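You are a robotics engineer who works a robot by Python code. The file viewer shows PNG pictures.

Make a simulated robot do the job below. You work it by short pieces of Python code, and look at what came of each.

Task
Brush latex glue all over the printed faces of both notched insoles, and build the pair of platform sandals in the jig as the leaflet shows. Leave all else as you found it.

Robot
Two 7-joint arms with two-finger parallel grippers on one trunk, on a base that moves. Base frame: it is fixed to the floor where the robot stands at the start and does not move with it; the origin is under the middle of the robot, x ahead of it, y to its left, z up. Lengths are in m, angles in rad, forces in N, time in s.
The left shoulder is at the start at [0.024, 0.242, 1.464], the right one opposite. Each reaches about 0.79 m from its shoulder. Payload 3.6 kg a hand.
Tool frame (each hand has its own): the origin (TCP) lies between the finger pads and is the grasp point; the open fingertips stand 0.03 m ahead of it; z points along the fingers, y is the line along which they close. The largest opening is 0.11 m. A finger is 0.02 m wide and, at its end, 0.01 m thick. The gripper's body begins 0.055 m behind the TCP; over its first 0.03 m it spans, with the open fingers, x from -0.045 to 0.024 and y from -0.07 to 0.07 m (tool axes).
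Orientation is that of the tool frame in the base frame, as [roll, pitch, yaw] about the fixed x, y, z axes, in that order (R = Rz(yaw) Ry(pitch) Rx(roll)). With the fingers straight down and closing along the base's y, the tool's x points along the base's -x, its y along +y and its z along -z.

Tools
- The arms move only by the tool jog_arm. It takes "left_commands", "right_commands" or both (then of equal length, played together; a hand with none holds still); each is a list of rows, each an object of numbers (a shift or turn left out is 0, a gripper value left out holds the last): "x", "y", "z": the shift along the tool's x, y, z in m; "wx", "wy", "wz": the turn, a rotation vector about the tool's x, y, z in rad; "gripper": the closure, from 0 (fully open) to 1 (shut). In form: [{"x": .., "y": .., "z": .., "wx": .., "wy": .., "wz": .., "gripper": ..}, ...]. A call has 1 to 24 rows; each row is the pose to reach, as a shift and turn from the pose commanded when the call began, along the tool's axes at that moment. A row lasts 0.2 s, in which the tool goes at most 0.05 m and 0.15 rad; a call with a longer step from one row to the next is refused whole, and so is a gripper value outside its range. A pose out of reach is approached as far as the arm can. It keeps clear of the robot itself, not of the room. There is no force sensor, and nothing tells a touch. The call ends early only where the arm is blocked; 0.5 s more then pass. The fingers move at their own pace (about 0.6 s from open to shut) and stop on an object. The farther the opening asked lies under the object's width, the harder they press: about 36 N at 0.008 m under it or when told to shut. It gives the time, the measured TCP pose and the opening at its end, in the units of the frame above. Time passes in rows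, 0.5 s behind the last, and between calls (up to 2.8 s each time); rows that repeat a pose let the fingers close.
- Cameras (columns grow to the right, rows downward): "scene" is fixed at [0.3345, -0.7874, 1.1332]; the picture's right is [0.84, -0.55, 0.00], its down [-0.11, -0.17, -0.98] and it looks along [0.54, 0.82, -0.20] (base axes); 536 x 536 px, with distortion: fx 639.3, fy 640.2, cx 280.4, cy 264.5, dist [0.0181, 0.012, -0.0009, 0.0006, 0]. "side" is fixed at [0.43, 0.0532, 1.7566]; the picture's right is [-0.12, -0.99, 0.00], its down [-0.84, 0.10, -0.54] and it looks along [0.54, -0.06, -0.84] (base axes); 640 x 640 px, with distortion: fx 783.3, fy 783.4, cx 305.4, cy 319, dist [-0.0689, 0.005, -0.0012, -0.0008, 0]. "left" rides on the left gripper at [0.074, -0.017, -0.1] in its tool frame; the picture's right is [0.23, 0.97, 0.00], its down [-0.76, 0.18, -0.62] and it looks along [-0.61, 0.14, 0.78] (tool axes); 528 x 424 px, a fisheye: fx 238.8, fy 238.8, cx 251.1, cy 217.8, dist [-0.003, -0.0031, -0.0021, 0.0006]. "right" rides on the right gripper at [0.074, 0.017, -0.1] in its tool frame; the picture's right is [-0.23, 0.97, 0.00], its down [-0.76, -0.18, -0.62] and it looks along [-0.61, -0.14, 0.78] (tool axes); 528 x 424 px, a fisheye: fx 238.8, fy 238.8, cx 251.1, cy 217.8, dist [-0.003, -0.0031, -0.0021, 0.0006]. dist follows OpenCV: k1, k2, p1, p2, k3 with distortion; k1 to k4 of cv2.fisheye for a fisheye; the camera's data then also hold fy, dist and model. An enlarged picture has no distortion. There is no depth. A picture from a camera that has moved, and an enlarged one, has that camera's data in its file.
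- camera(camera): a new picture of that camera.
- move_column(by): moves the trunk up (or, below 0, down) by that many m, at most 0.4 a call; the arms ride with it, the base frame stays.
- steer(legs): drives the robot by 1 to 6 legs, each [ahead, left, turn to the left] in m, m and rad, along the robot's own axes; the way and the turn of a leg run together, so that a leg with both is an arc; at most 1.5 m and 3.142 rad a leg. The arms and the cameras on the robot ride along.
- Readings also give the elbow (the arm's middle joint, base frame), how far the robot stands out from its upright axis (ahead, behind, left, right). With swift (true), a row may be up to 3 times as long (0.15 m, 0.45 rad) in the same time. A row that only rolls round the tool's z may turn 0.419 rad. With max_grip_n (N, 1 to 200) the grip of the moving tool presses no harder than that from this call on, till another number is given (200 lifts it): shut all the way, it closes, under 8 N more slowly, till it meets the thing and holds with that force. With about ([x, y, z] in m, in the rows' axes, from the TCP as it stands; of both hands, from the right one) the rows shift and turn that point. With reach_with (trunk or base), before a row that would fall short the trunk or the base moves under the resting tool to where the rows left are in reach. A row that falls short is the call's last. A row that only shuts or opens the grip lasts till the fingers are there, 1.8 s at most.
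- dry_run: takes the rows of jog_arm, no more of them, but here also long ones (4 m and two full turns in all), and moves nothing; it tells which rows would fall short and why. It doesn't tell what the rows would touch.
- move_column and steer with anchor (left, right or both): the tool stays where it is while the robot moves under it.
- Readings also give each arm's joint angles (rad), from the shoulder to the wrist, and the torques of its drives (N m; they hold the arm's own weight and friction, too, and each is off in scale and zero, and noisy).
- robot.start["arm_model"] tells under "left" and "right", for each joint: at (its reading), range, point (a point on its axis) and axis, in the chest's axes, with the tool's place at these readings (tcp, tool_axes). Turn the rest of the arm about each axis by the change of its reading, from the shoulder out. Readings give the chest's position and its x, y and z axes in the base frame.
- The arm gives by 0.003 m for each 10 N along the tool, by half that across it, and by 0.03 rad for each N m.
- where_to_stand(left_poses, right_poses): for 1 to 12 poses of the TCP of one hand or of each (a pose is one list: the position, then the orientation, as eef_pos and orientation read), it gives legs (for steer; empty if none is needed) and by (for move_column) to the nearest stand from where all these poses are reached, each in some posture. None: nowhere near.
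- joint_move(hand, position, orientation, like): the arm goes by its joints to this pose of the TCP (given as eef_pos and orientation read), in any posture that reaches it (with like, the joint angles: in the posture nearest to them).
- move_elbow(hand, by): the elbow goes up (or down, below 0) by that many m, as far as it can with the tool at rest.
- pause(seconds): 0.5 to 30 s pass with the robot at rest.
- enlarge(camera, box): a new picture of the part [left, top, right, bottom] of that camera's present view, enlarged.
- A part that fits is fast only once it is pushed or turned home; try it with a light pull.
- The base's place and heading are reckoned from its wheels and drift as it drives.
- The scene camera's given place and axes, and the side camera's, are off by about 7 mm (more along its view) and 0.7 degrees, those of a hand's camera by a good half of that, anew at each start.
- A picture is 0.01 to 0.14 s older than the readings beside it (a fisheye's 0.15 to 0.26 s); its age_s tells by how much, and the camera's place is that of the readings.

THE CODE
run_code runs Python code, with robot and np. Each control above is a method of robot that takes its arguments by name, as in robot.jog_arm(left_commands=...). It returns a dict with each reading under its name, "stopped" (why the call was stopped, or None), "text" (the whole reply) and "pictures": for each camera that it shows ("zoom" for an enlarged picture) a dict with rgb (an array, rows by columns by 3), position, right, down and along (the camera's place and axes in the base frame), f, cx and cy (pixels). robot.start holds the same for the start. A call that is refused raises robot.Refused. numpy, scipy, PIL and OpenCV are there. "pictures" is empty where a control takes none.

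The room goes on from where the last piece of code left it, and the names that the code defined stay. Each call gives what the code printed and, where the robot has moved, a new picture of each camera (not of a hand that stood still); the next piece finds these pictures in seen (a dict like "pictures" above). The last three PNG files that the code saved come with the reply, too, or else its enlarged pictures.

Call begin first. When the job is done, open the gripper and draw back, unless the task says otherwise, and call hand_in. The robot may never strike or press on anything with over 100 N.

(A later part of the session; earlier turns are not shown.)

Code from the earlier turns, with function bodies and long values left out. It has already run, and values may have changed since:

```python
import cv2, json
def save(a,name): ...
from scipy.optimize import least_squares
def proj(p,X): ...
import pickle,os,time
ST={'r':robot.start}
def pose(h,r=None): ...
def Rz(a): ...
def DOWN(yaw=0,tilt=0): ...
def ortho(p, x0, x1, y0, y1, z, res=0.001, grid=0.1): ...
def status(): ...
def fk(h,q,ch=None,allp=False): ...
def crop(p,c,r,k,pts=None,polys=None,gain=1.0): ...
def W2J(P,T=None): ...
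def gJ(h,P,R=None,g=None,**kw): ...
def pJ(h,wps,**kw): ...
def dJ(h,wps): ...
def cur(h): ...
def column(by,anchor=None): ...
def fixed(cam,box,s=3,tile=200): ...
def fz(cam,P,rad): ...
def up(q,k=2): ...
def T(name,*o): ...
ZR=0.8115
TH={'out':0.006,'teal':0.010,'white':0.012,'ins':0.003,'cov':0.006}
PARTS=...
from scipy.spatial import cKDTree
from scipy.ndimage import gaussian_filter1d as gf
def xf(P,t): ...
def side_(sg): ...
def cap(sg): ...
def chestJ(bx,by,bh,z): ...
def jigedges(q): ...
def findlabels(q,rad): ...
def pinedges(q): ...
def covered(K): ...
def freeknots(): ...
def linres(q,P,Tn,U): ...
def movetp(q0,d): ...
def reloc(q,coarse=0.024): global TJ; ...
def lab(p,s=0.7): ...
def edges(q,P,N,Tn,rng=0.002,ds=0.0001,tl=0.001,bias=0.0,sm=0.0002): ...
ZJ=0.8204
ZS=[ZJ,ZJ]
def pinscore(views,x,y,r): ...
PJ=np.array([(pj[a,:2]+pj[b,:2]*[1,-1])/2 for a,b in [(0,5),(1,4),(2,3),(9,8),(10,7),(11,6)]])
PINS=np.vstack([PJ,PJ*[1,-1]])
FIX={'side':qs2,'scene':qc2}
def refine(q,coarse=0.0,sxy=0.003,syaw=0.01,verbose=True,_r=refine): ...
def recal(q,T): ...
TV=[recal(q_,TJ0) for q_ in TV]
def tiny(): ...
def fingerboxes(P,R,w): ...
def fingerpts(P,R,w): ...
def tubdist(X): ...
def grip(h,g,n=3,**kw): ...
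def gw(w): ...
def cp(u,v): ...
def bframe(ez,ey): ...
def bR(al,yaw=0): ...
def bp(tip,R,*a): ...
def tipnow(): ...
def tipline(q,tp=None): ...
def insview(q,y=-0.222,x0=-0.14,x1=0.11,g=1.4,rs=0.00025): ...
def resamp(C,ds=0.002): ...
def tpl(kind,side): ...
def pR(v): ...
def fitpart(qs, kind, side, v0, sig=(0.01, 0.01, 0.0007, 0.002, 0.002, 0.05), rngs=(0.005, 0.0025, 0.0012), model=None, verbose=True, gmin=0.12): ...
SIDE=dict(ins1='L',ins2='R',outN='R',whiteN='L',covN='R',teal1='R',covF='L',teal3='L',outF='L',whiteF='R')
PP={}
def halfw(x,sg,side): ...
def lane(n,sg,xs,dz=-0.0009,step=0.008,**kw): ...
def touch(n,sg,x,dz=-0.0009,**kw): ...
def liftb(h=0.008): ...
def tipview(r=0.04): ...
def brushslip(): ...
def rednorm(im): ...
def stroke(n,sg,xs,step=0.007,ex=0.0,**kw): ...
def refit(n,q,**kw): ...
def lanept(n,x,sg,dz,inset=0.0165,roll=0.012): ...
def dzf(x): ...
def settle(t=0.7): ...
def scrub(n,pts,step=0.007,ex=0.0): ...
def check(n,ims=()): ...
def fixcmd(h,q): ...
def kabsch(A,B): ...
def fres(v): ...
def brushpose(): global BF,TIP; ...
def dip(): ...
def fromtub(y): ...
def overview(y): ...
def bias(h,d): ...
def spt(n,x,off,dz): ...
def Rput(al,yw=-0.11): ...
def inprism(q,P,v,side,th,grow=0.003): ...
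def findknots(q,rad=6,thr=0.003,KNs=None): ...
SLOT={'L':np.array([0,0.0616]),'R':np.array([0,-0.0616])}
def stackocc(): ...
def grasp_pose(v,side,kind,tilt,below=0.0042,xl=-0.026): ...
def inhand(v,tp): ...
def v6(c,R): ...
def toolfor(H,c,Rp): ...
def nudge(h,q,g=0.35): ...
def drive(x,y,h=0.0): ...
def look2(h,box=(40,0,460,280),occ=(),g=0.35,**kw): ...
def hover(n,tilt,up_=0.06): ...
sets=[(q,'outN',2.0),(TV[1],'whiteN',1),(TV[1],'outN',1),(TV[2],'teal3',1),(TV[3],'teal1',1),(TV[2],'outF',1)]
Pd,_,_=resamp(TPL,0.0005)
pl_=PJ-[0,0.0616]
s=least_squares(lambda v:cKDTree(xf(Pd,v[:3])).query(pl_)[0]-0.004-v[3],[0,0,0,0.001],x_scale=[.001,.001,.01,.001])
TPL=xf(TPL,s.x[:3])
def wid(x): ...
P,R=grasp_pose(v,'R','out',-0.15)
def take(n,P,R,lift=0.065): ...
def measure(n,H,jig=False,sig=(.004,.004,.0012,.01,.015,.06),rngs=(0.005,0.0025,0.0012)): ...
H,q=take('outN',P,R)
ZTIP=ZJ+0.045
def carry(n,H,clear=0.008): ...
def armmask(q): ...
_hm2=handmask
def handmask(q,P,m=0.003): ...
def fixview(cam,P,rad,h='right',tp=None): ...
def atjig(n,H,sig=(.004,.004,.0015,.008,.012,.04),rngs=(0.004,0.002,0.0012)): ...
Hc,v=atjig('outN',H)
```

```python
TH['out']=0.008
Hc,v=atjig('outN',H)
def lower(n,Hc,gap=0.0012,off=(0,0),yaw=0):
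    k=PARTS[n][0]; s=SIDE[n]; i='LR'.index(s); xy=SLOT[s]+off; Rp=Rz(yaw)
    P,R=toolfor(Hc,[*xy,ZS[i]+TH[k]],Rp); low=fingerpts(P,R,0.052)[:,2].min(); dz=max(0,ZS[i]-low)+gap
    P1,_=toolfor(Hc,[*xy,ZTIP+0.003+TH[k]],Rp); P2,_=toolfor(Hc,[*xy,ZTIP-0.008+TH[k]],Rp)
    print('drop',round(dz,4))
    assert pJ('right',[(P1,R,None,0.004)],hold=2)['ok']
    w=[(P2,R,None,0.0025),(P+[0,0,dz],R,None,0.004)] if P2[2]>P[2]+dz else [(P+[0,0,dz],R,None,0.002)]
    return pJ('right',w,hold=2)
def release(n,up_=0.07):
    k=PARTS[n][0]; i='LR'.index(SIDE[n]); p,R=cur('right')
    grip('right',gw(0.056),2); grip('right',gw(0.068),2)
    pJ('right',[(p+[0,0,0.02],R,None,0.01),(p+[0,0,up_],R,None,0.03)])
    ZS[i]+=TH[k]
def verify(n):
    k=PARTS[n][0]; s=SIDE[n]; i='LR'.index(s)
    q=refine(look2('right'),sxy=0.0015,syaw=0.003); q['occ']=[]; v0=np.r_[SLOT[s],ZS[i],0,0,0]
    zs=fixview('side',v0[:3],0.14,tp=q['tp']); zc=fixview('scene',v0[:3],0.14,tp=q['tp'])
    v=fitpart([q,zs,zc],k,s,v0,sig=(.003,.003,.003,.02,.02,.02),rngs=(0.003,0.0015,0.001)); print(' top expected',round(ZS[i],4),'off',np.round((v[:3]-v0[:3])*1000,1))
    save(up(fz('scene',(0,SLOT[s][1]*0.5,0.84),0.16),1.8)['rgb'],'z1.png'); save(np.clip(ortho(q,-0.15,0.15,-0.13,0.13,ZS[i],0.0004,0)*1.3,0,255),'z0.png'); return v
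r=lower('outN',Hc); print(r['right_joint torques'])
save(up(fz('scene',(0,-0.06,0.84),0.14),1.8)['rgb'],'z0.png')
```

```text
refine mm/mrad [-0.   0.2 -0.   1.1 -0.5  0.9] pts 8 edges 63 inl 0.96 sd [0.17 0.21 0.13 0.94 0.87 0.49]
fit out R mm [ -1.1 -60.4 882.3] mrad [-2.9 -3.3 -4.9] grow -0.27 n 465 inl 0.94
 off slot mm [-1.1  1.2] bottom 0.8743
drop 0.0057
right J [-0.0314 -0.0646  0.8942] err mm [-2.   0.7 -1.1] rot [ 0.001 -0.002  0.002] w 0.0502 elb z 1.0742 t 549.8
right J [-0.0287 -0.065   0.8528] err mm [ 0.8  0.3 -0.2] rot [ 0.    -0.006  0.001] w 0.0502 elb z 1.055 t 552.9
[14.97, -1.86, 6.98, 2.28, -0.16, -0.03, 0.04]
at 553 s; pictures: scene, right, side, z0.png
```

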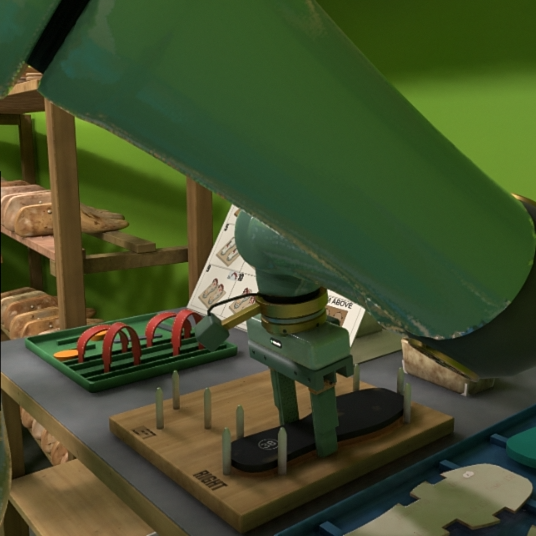

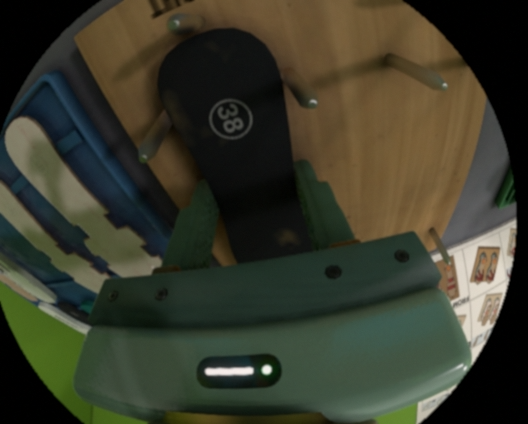

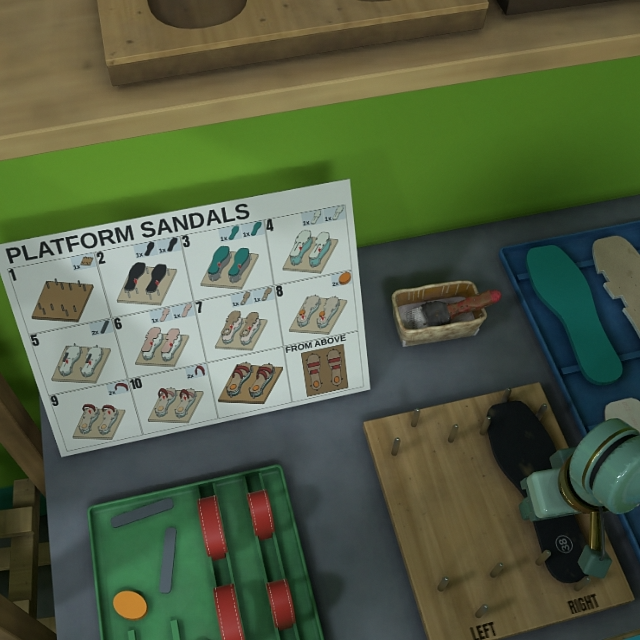

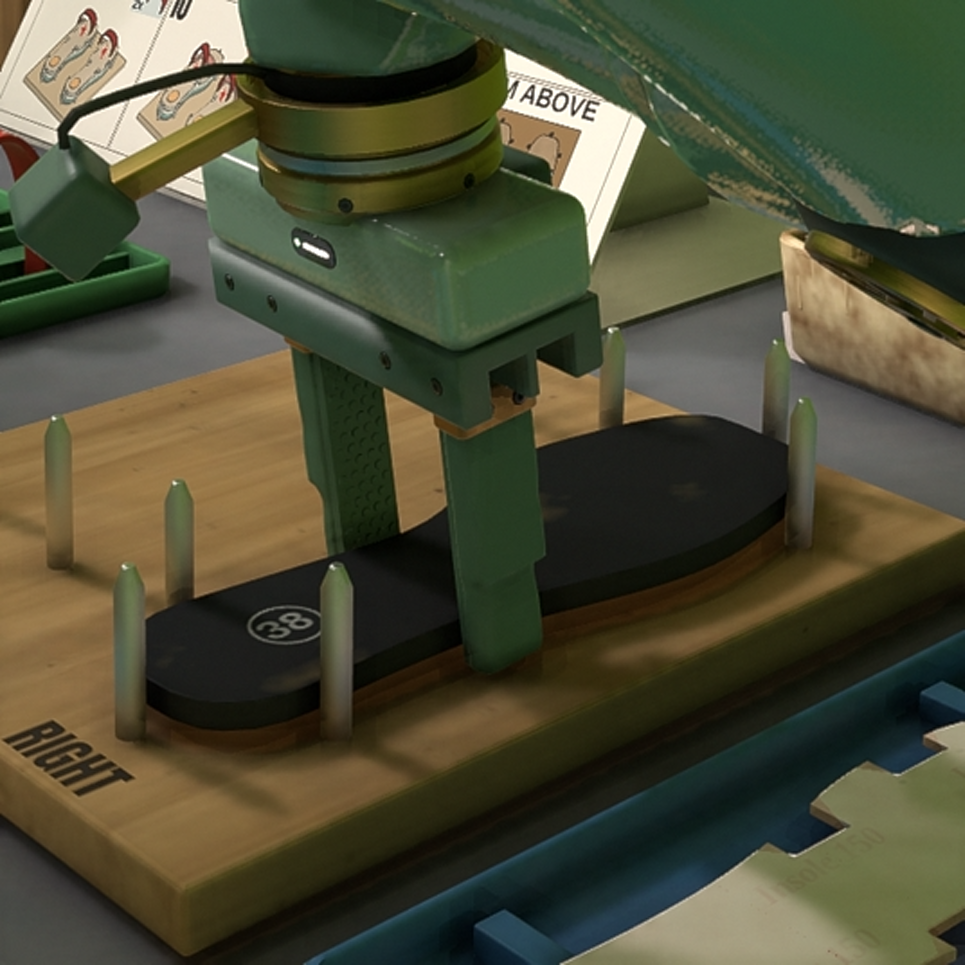

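```python
release('outN'); v=verify('outN')
def grasp_pose(v,side,kind,tilt,below=None,xl=-0.026):
    if below is None: below=0.0015 if TH[kind]>0.007 else 0.003
    sg=1 if side=='L' else -1; R=DOWN(v[5]+0.10*sg,tilt); th=TH[kind]
    c=np.r_[xf([[xl,0.0034*sg]],[v[0],v[1],v[5]])[0],ZR+th/2]
    zlow=ZR-below; ztip=zlow+0.0095*abs(np.sin(tilt)); tipc=c+R[:,2]*((c[2]-ztip)/-R[2,2])
    return tipc-R[:,2]*0.03,R
gJ('right',(0.05,-0.35,0.95),DOWN(0,-0.35))
column(-0.09,'right')
P,R=grasp_pose(PP['outF'],'L','out',-0.35); print(dJ('right',[(P+[0,0,0.06],R),(P,R),(P+[0,0,0.085],R)]))
```

```text
grip right 0.0562 None err [-0.8  0.5 -0.7]
grip right 0.0683 None err [-0.6  0.6 -0.8]
right J [-0.0293 -0.066   0.9231] err mm [ 0.1 -0.7  0.1] rot [ 0.    -0.006  0.001] w 0.0683 elb z 1.0931 t 555.8
refine mm/mrad [-0.2  0.5 -0.3  0.1 -0.7  0.1] pts 5 edges 109 inl 0.95 sd [0.15 0.2  0.14 0.8  0.78 0.43]
fit out R mm [  0.9 -62.  827.8] mrad [4.2 1.7 0.2] grow -0.13 n 731 inl 0.93
 top expected 0.8284 off [ 0.9 -0.4 -0.6]
right J [ 0.0486 -0.3508  0.9497] err mm [-1.4 -0.8 -0.3] rot [0.003 0.    0.003] w 0.0683 elb z 1.1266 t 558.6
column None [0.3302, -0.3025, 1.1438] L [-0.3315  0.5059  0.8431] R [ 0.0493 -0.3513  0.9497] elb 1.0673 1.0749 []
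every row is in reach
at 561 s; pictures: scene, right, left, side, z1.png, z0.png
```

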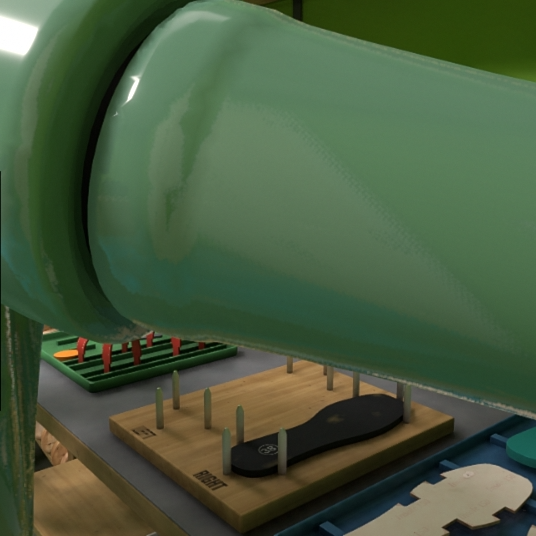

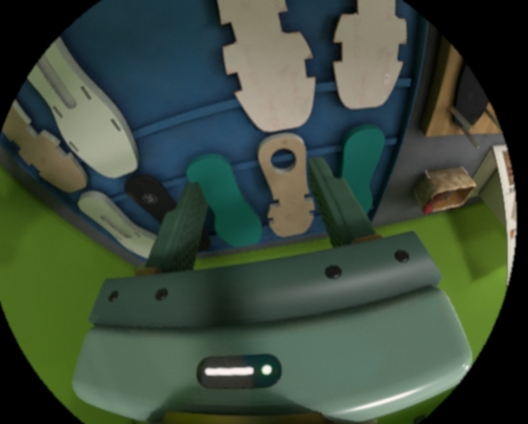

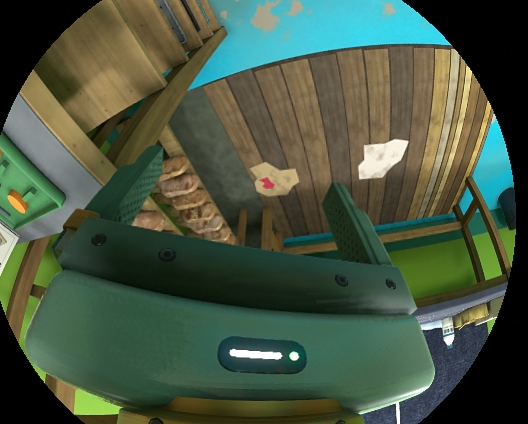

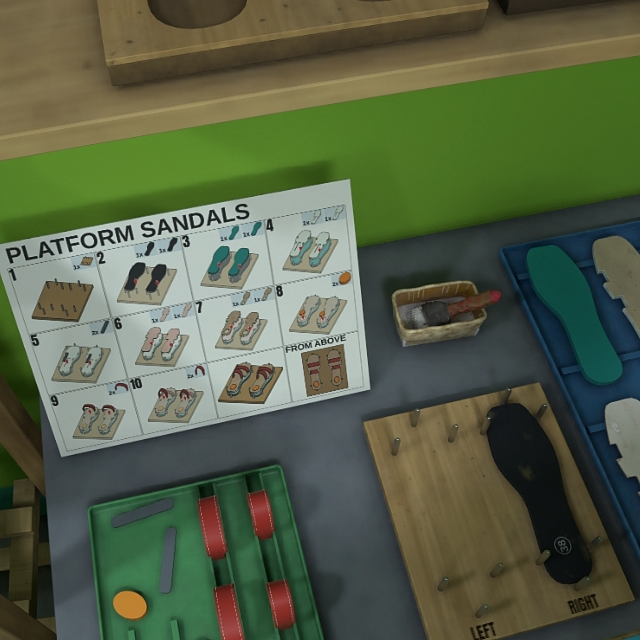

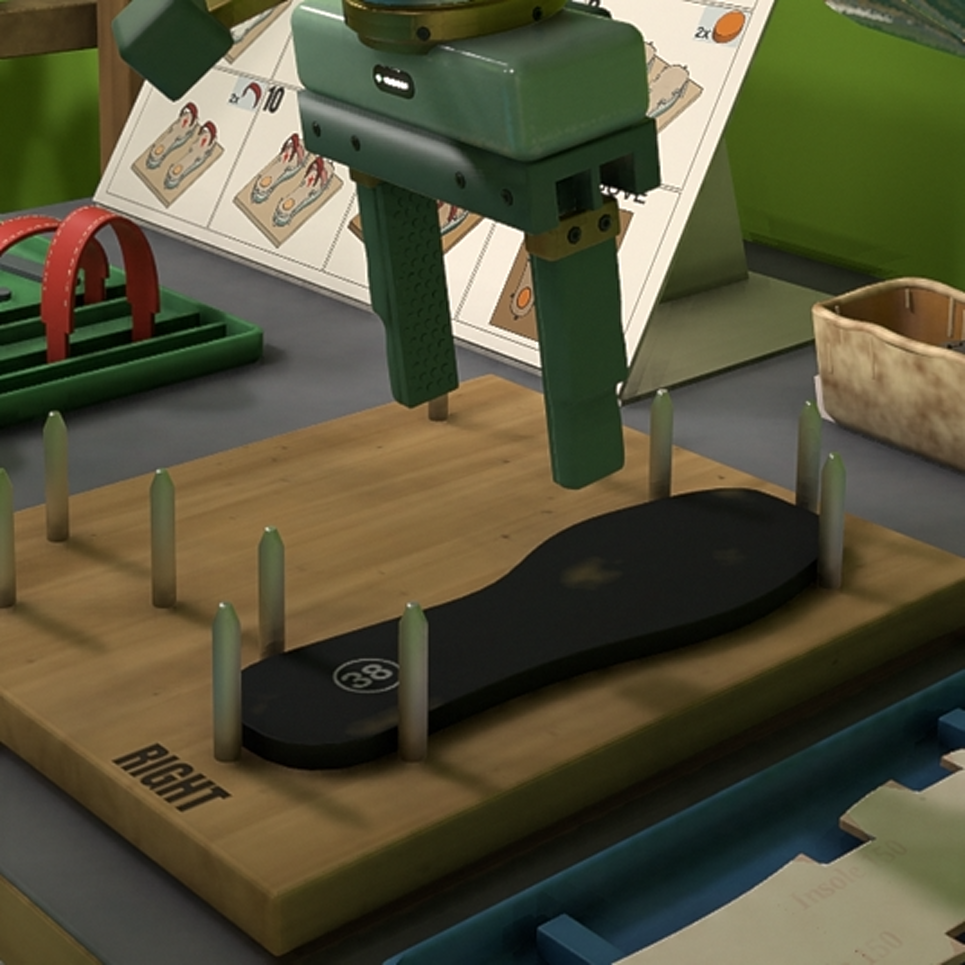

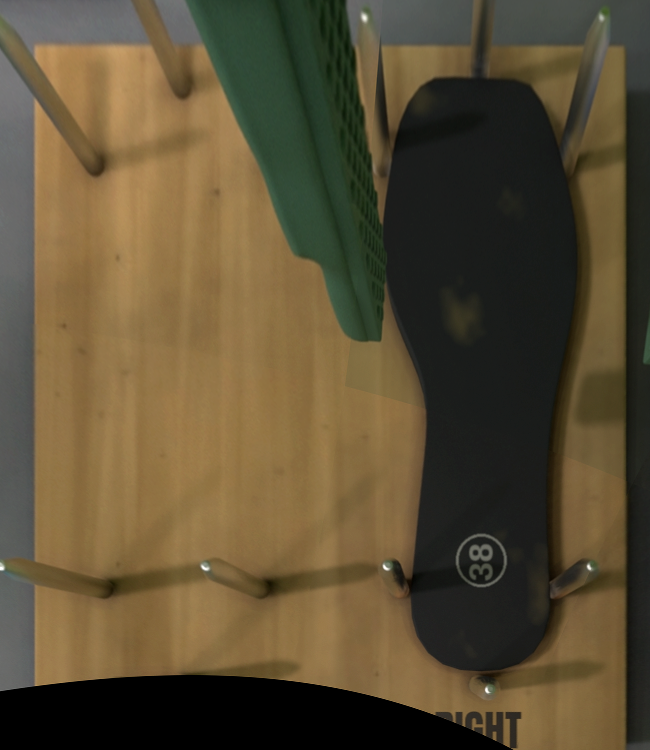

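```python
q,P,R=hover('outF',-0.35); os.replace('z0.png','z1.png')
H,q=take('outF',P,R)
```

```text
right J [ 0.2075 -0.5139  0.9012] err mm [-0.6 -0.9 -0.2] rot [-0.003  0.004 -0.004] w 0.0785 elb z 1.0683 t 563.2
fit out L mm [ 241.7 -514.1  819.3] mrad [ 1.3  0.5 -1. ] grow -0.25 n 279 inl 0.77
right J [ 0.2053 -0.5112  0.8397] err mm [-1.   0.4 -1.7] rot [0.005 0.001 0.002] w 0.0722 elb z 1.0441 t 565.7
grip right 0.0584 None err [-0.7 -2.1 -0.2]
grip right 0.0503 None err [-0.5 -1.9 -0.5]
right J [ 0.206  -0.5127  0.9054] err mm [-0.3 -1.1 -1. ] rot [ 0.003 -0.001  0.002] w 0.0503 elb z 1.066 t 569.0
fit out L mm [ 242.3 -514.2  884.4] mrad [13.7  4.9 20.2] grow -0.32 n 111 inl 0.83
 in-hand change mm [ 1.1  0.7 -0.2] mrad [10.9  4.7 19.1] w 0.0503
at 570 s; pictures: scene, right, side, z1.png, z0.png
```

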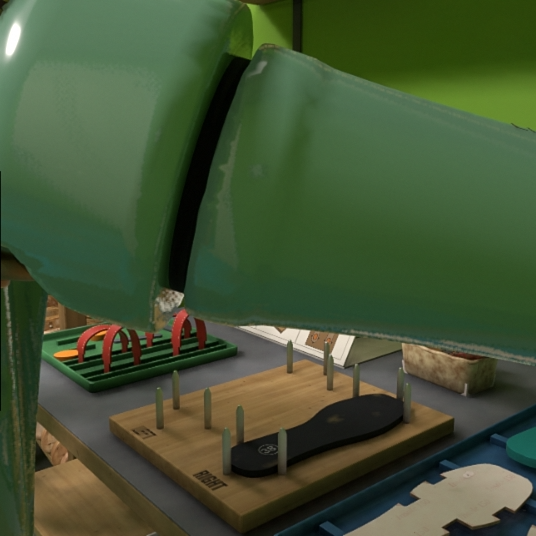

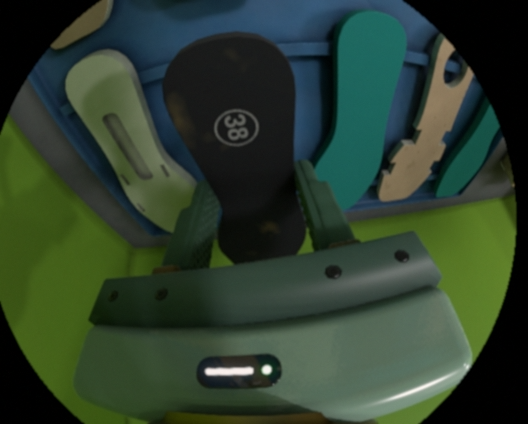

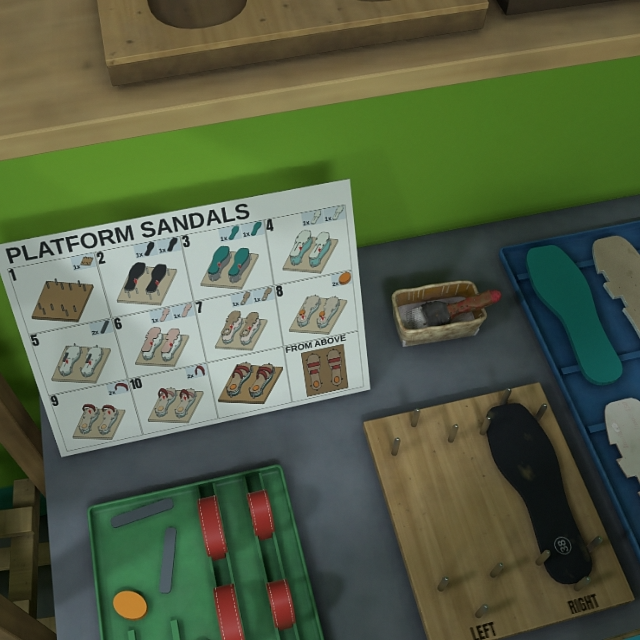

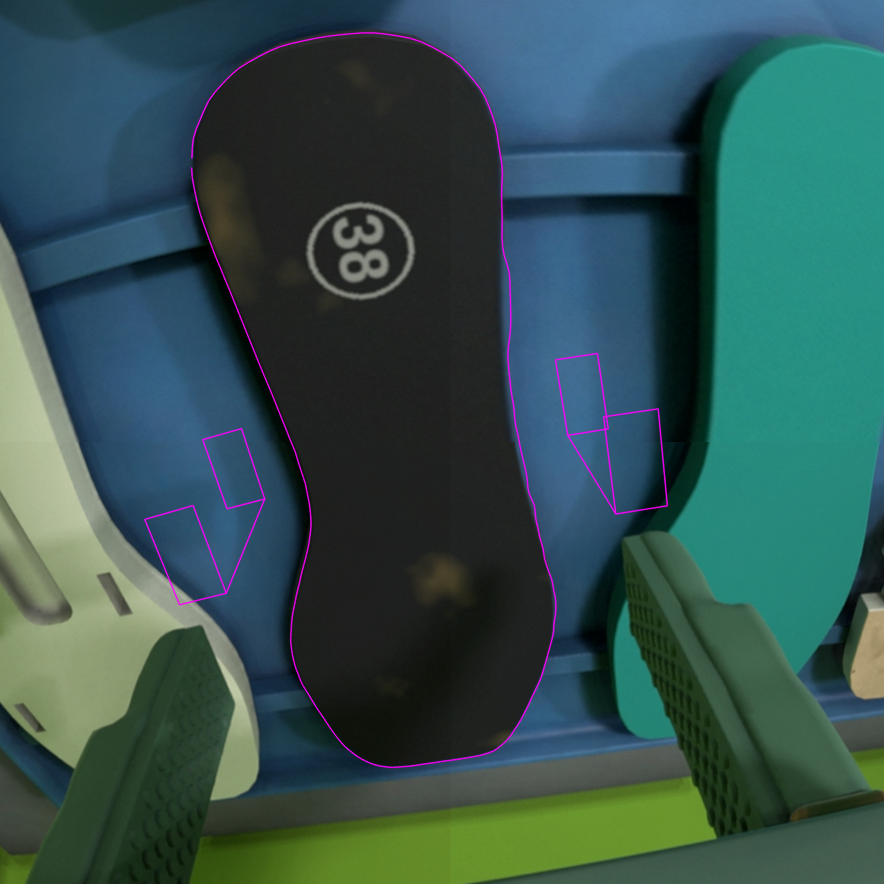

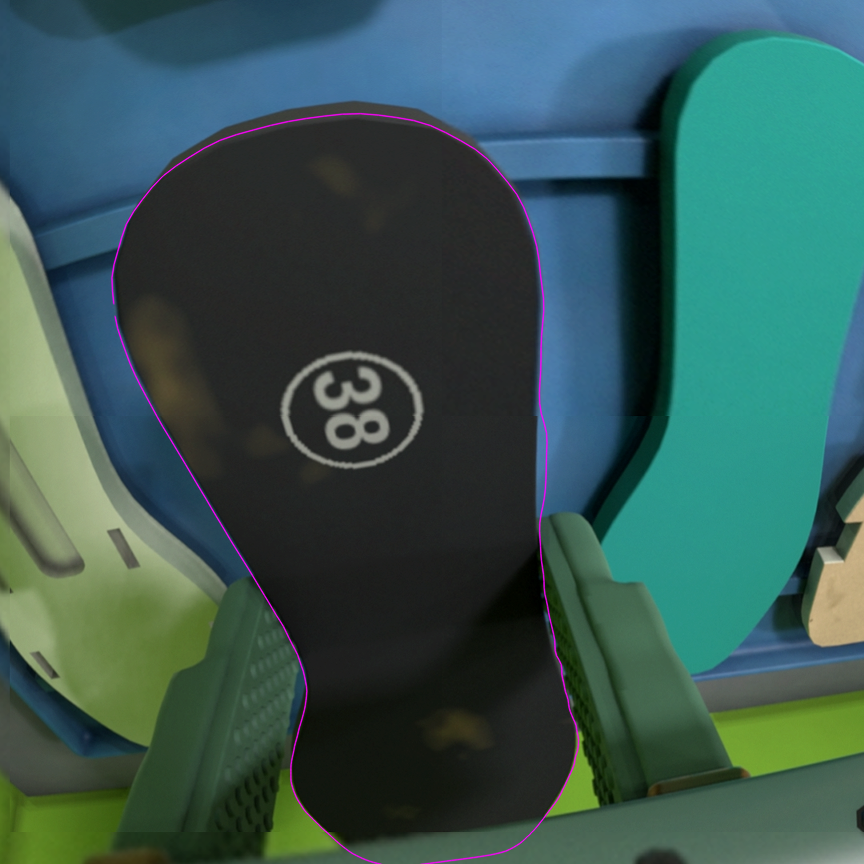

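```python
def grasp_pose(v,side,kind,tilt,below=None,xl=-0.026):
    if below is None: below=0.0015 if TH[kind]>0.007 else 0.003
    sg=1 if side=='L' else -1; R=DOWN(v[5]+0.082*sg,tilt); th=TH[kind]
    c=np.r_[xf([[xl,0.0034*sg]],[v[0],v[1],v[5]])[0],ZR+th/2]
    zlow=ZR-below; ztip=zlow+0.0095*abs(np.sin(tilt)); tipc=c+R[:,2]*((c[2]-ztip)/-R[2,2])
    return tipc-R[:,2]*0.03,R
def trunk(z,anchor='right'):
    d=z-ST['r']['chest position'][2]
    if abs(d)>0.015: return column(float(d),anchor)
def carry(n,H,clear=0.008,tz=1.23):
    k=PARTS[n][0]; s=SIDE[n]; p,R=cur('right'); zc=ZTIP+0.02+TH[k]
    P1,R1=toolfor(H,[*SLOT[s],zc],np.eye(3)); P2,R2=toolfor(H,[*SLOT[s],ZTIP+clear+TH[k]],np.eye(3))
    w=[((p[0],p[1],P1[2]),R)]
    if p[0]>0.1:
        assert pJ('right',w+[((P1[0]+0.04,max(p[1],-0.40),P1[2]),R1)],step=0.03)['ok']; trunk(tz); w=[]
    w+=[(P1,R1),(P2,R2,None,0.01)]
    assert pJ('right',w,step=0.03)['ok']
carry('outF',H); Hc,v=atjig('outF',H)
```

```text
right J [ 0.0028 -0.3998  0.9148] err mm [-0.6  0.2 -0.7] rot [-0.001  0.002  0.   ] w 0.0503 elb z 1.0855 t 572.0
column None [0.3023, -0.3039, 1.23] L [-0.3321  0.5057  0.9327] R [ 0.0025 -0.3998  0.9148] elb 1.1437 1.1329 []
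right J [-0.0381  0.0654  0.9028] err mm [-1.5  1.1 -0.7] rot [ 0.002 -0.004  0.001] w 0.0503 elb z 1.0583 t 578.2
refine mm/mrad [-0.4 -0.4 -0.3 -1.9 -2.1  0.1] pts 1 edges 68 inl 0.89 sd [0.21 0.23 0.2  1.15 1.16 0.73]
fit out L mm [ -1.2  62.2 881. ] mrad [-17.8  -4.    4.5] grow -0.23 n 395 inl 0.94
 off slot mm [-1.2  0.6] bottom 0.873
at 579 s; pictures: scene, right, left, side, z0.png
```

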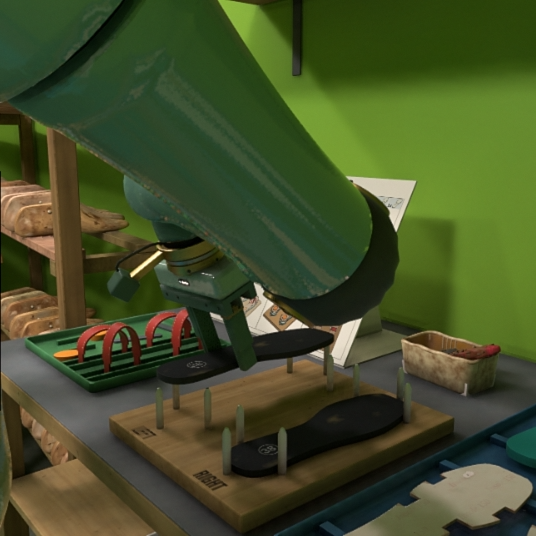

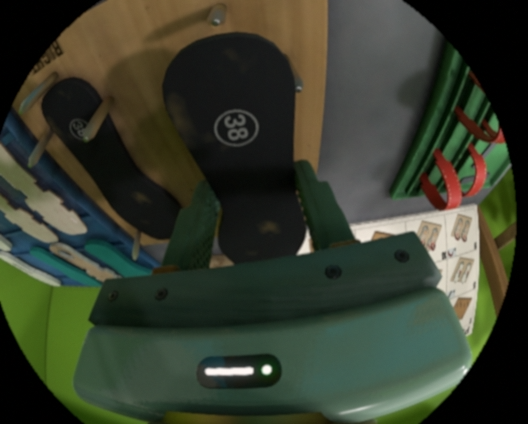

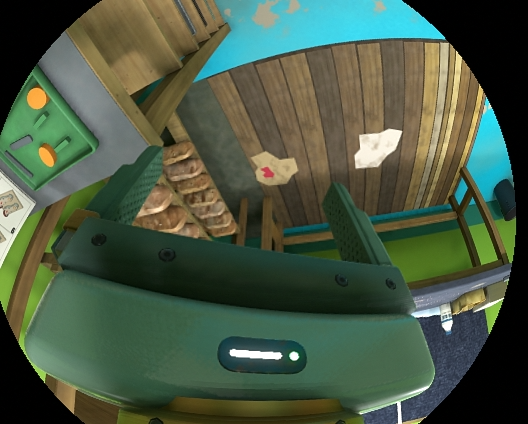

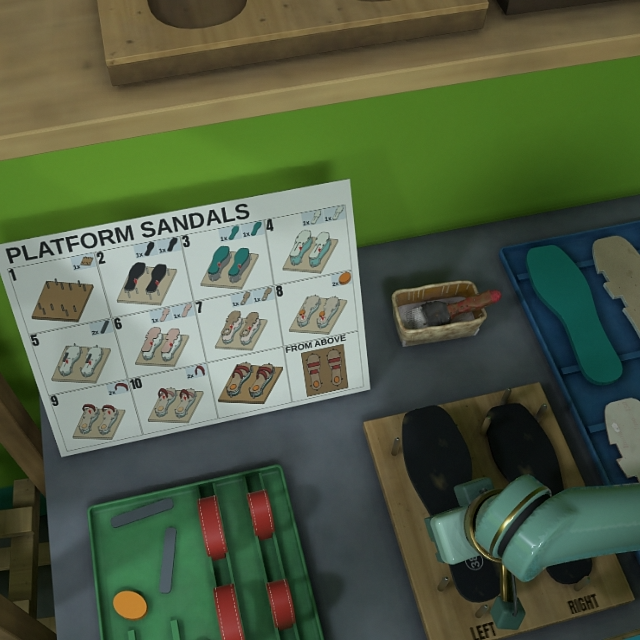

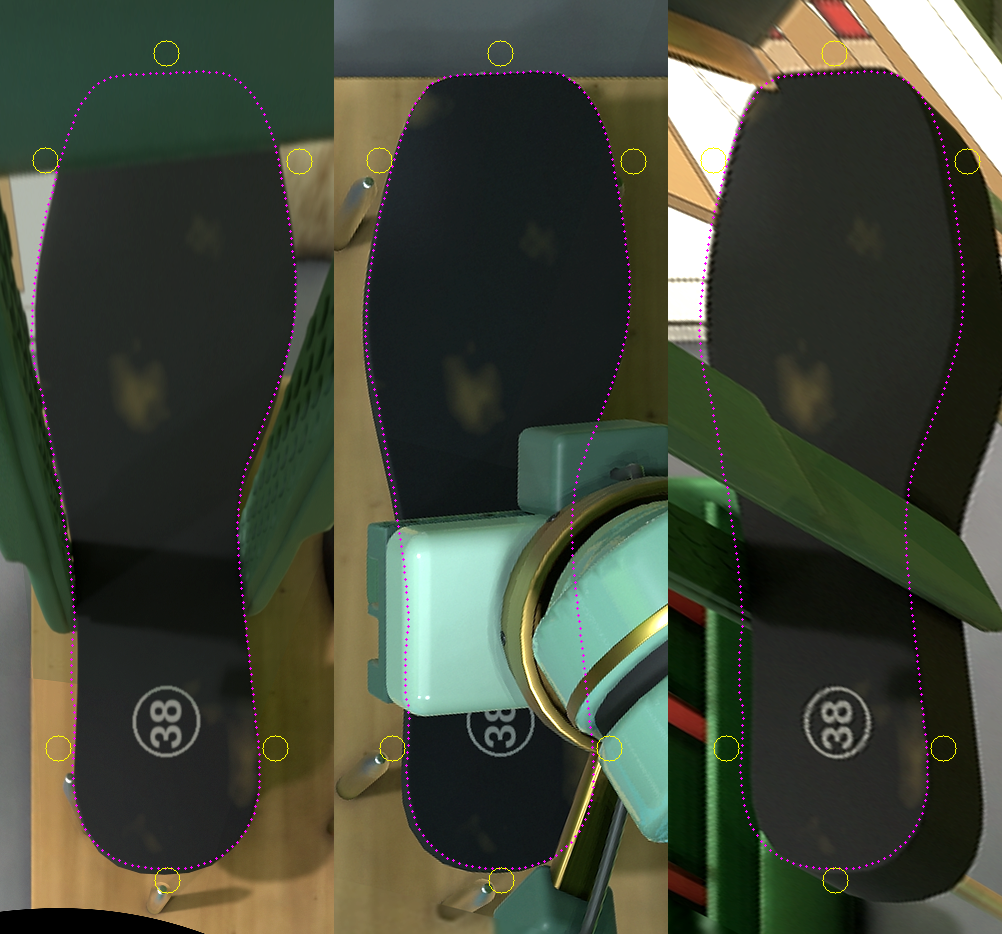

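```python
print(status())
print(Hc)
print(ZS)
```

```text
clock 578.8
left_eef_pos [0.3368, 0.253, 0.9328]
left_joint angles [-1.161, 0.599, 1.068, 2.34, 1.391, -1.583, 1.381]
left_elbow [0.0443, 0.1065, 1.1437]
right_eef_pos [0.6805, -0.1501, 0.9028]
right_joint angles [1.07, -0.11, -1.388, 1.461, 1.255, -2.032, 2.019]
right_elbow [0.5973, -0.4502, 1.0583]
trunk travel left (down, up) [-0.344, 0.419]
robot x, y, heading [0.2627, -0.3081, 0.122]
stands out [0.457, 0.316, 0.601, 0.3]
chest position [0.3023, -0.3036, 1.23]
chest axes [[0.9866, 0.1193, -0.1116], [-0.1201, 0.9928, -0.0003], [0.1108, 0.0137, 0.9937]]
None
(array([-0.0251, -0.0047,  0.0333]), array([[-0.9363, -0.0698, -0.3442],
       [-0.0763,  0.9971,  0.0055],
       [ 0.3428,  0.0314, -0.9389]]))
[0.8204, 0.8284]
at 579 s; pictures: none, as the robot has not moved
```

```python
r=lower('outF',Hc); print(r['ok'])
q=look2('right',g=0); save(crop(q,(1050,700),700,0.6,gain=1.4) if False else up(fz('scene',(0,0.05,0.84),0.16),1.8)['rgb'],'z0.png')
print(cur('right')[0],pose('right')[0])
```

```text
drop 0.0023
right J [-0.0367  0.0635  0.8981] err mm [-1.5  0.  -1. ] rot [ 0.003 -0.002  0.002] w 0.0503 elb z 1.0503 t 579.7
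right J [-0.037   0.0633  0.8529] err mm [-1.7 -0.2 -0.5] rot [ 0.002 -0.005  0.   ] w 0.0503 elb z 1.0381 t 583.0
True
[-0.0353  0.0635  0.8534] [ 0.682  -0.152   0.8529]
at 584 s; pictures: scene, right, side, z0.png
```

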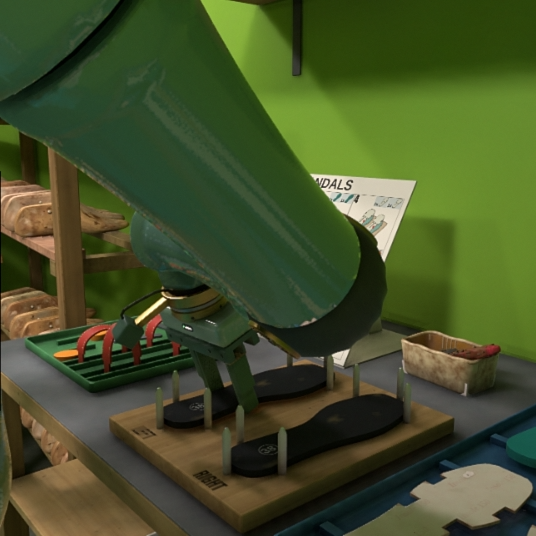

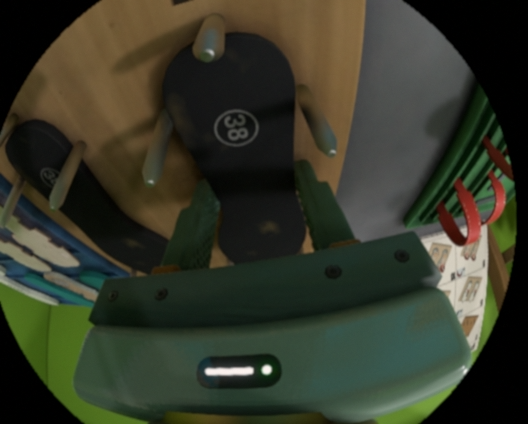

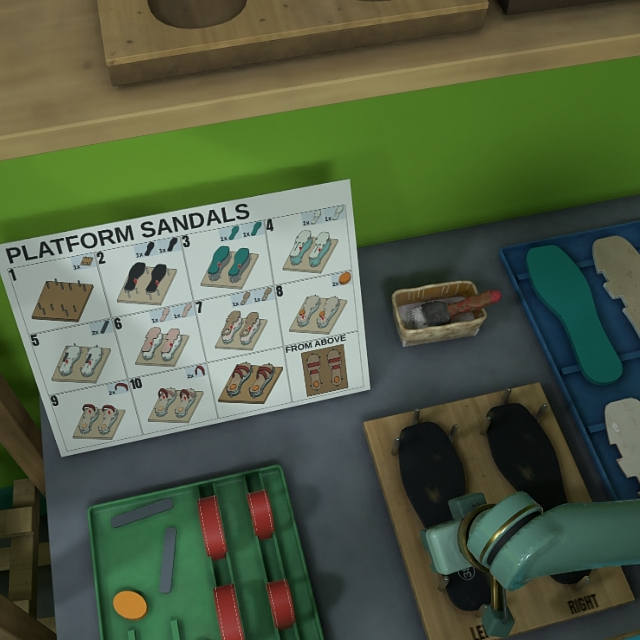

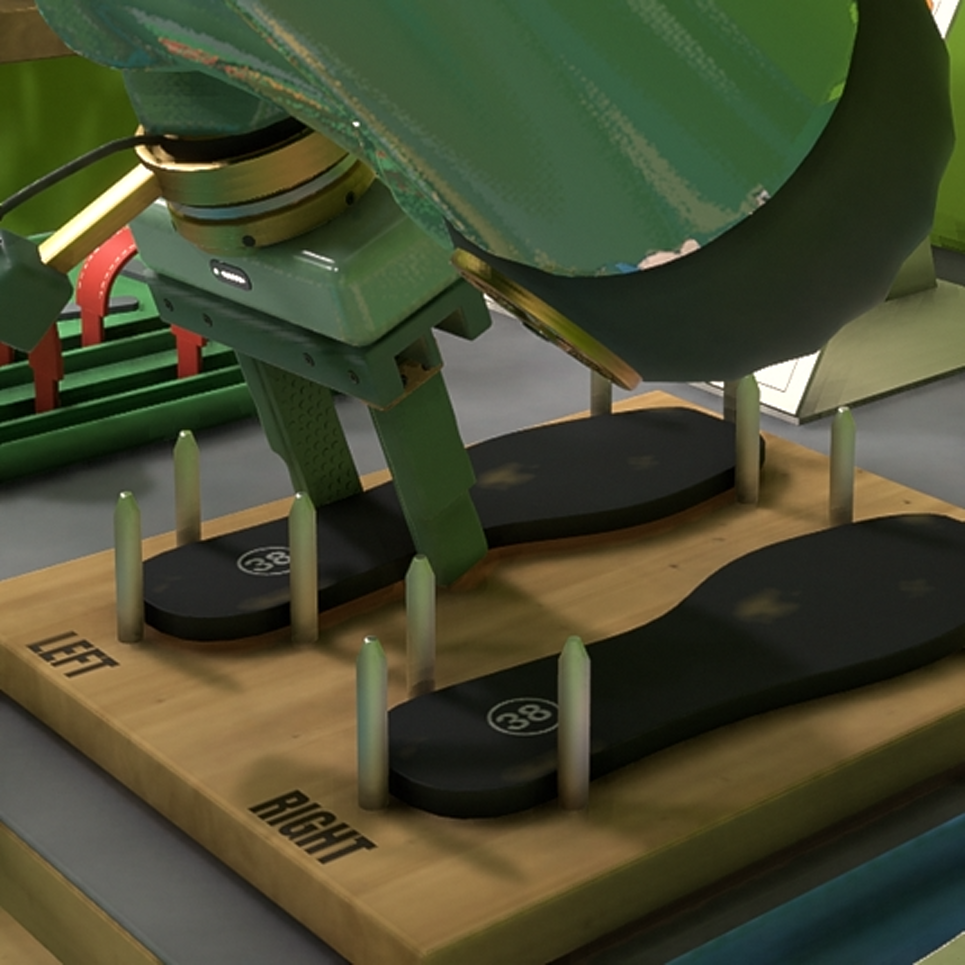

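```python
release('outF'); v=verify('outF'); print(ZS)
```

```text
grip right 0.0562 None err [-0.4 -0.8 -1.1]
grip right 0.0679 None err [-0.3 -0.7 -1.1]
right J [-0.0355  0.0631  0.9236] err mm [-0.2 -0.4  0.2] rot [ 0.001 -0.003 -0.   ] w 0.0679 elb z 1.0629 t 587.1
refine mm/mrad [-0.6 -0.4 -0.4 -3.9 -2.5  0.1] pts 1 edges 110 inl 0.89 sd [0.16 0.18 0.2  0.85 0.85 0.52]
fit out L mm [  0.2  60.9 827.6] mrad [12.  -1.3 -0.6] grow -0.2 n 709 inl 0.89
 top expected 0.8284 off [ 0.2 -0.7 -0.8]
[0.8284, 0.8284]
at 588 s; pictures: scene, right, side, z1.png, z0.png
```

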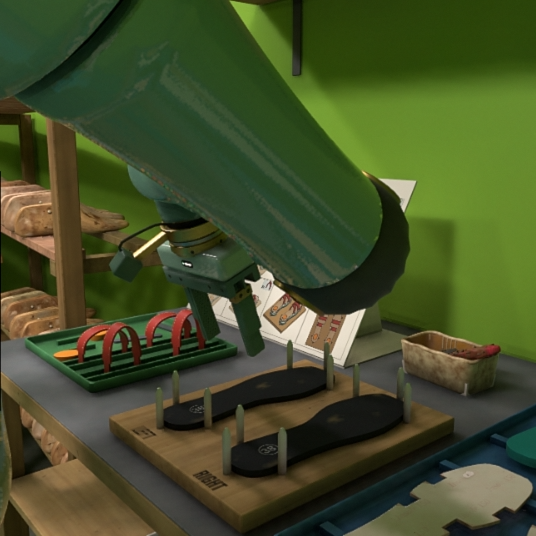

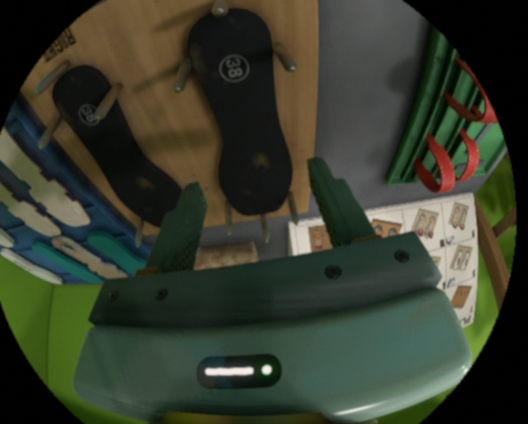

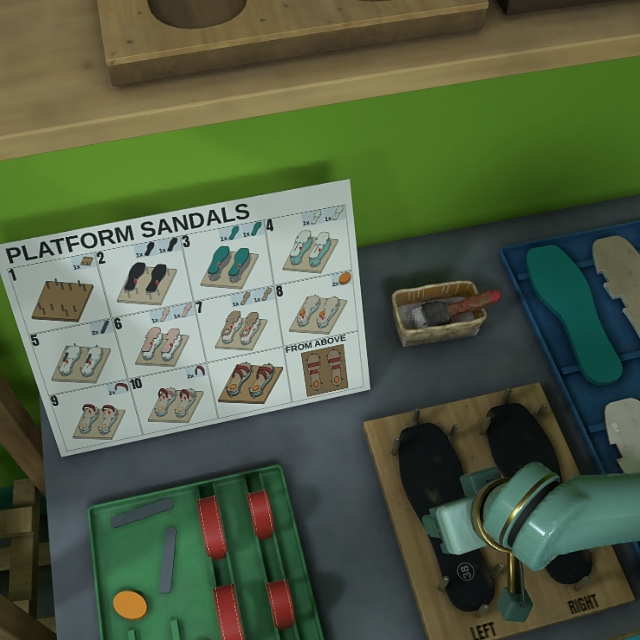

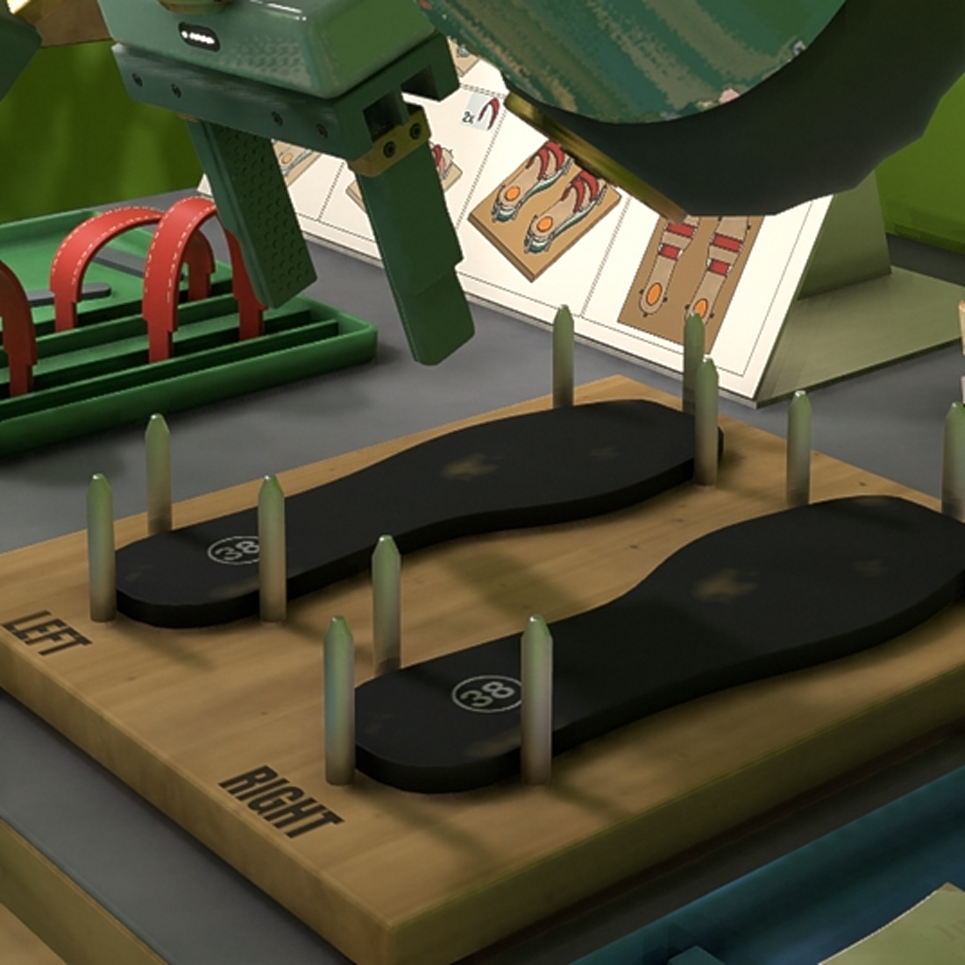

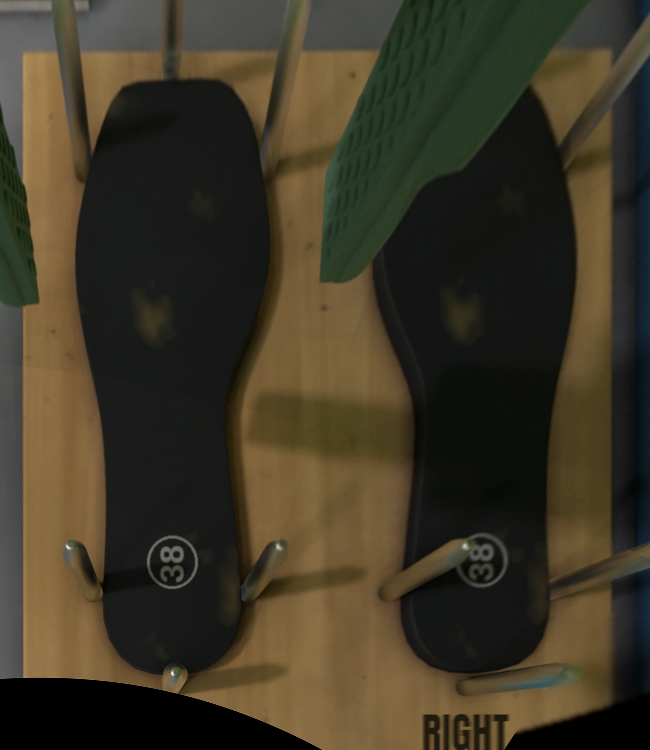

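```python
r=gJ('right',(0.05,-0.25,0.95),DOWN(0,-0.35)); trunk(1.145)
q,P,R=hover('teal1',-0.35)
```

```text
right J [ 0.0474 -0.2518  0.9493] err mm [-2.6 -1.8 -0.7] rot [ 0.002 -0.004  0.004] w 0.0679 elb z 1.0913 t 590.1
column None [0.328, -0.3011, 1.1468] L [-0.3306  0.5055  0.8485] R [ 0.0496 -0.2523  0.9497] elb 1.0709 1.0497 []
right J [ 0.2052 -0.2208  0.9017] err mm [-1.2  0.1  0.3] rot [ 0.003 -0.     0.006] w 0.0781 elb z 1.0408 t 594.2
fit teal R mm [ 241.8 -218.6  821.1] mrad [-1.2  2.5  1. ] grow -0.21 n 272 inl 0.79
at 595 s; pictures: scene, right, left, side, z0.png
```

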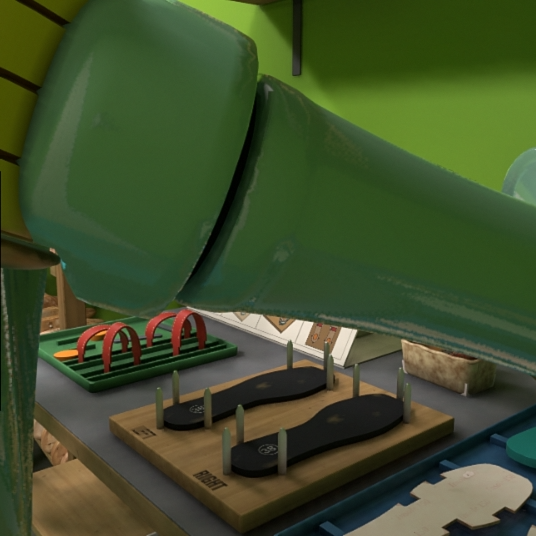

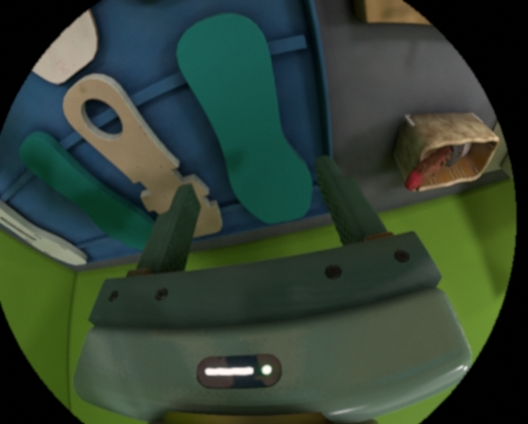

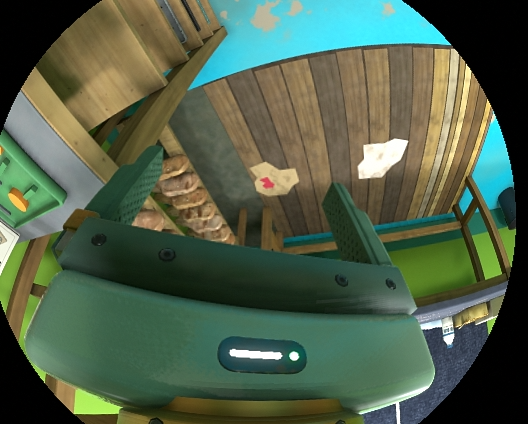

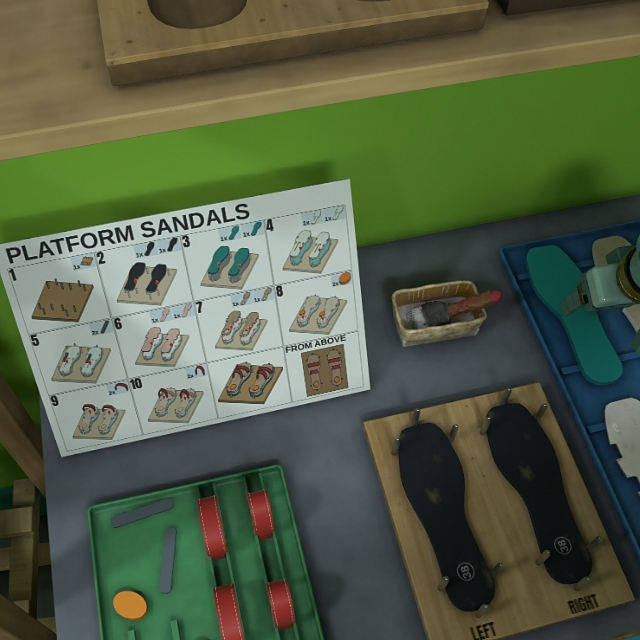

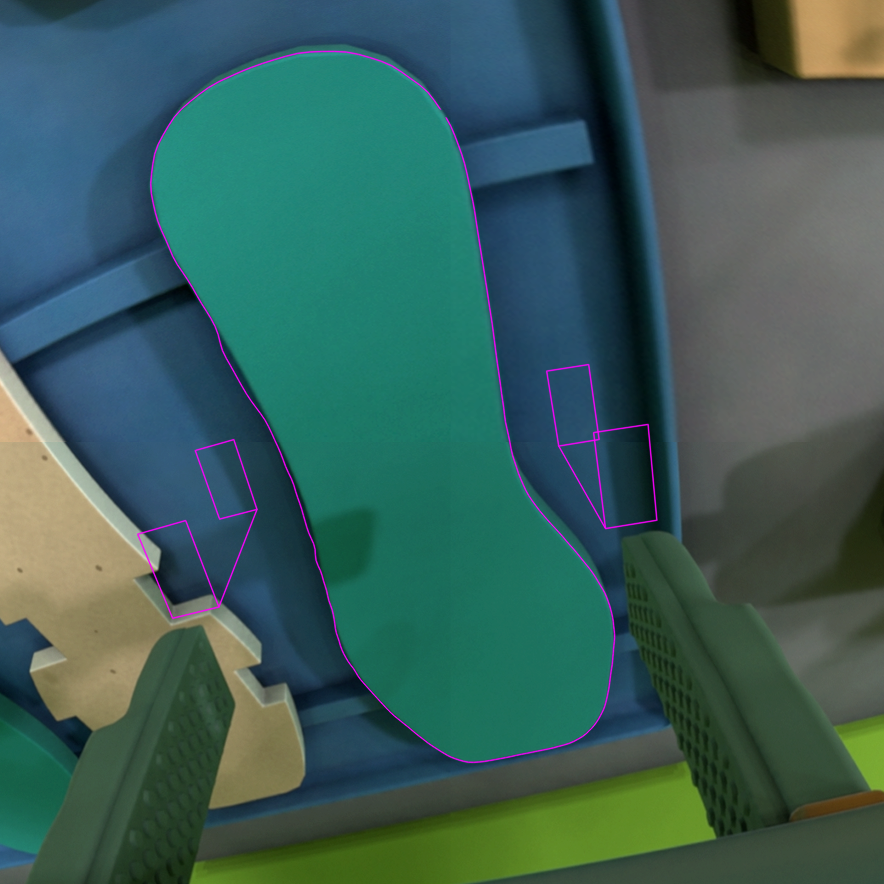

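```python
H,q=take('teal1',P,R)
```

```text
right J [ 0.2057 -0.2227  0.8407] err mm [-1.1 -1.5 -0.7] rot [ 0.002 -0.001  0.001] w 0.0721 elb z 1.0134 t 596.4
grip right 0.0581 None err [-0.7 -1.3 -0.2]
grip right 0.0505 None err [ 1.2 -0.9  0.1]
right J [ 0.208  -0.2221  0.9063] err mm [ 1.2 -0.8 -0.1] rot [ 0.    -0.001  0.   ] w 0.0505 elb z 1.0397 t 599.5
fit teal R mm [ 242.5 -219.1  886. ] mrad [10.   0.2  6.2] grow -0.28 n 133 inl 0.73
 in-hand change mm [ 0.1 -0.4  0.1] mrad [11.5 -2.   4.7] w 0.0505
at 600 s; pictures: scene, right, side, z0.png
```

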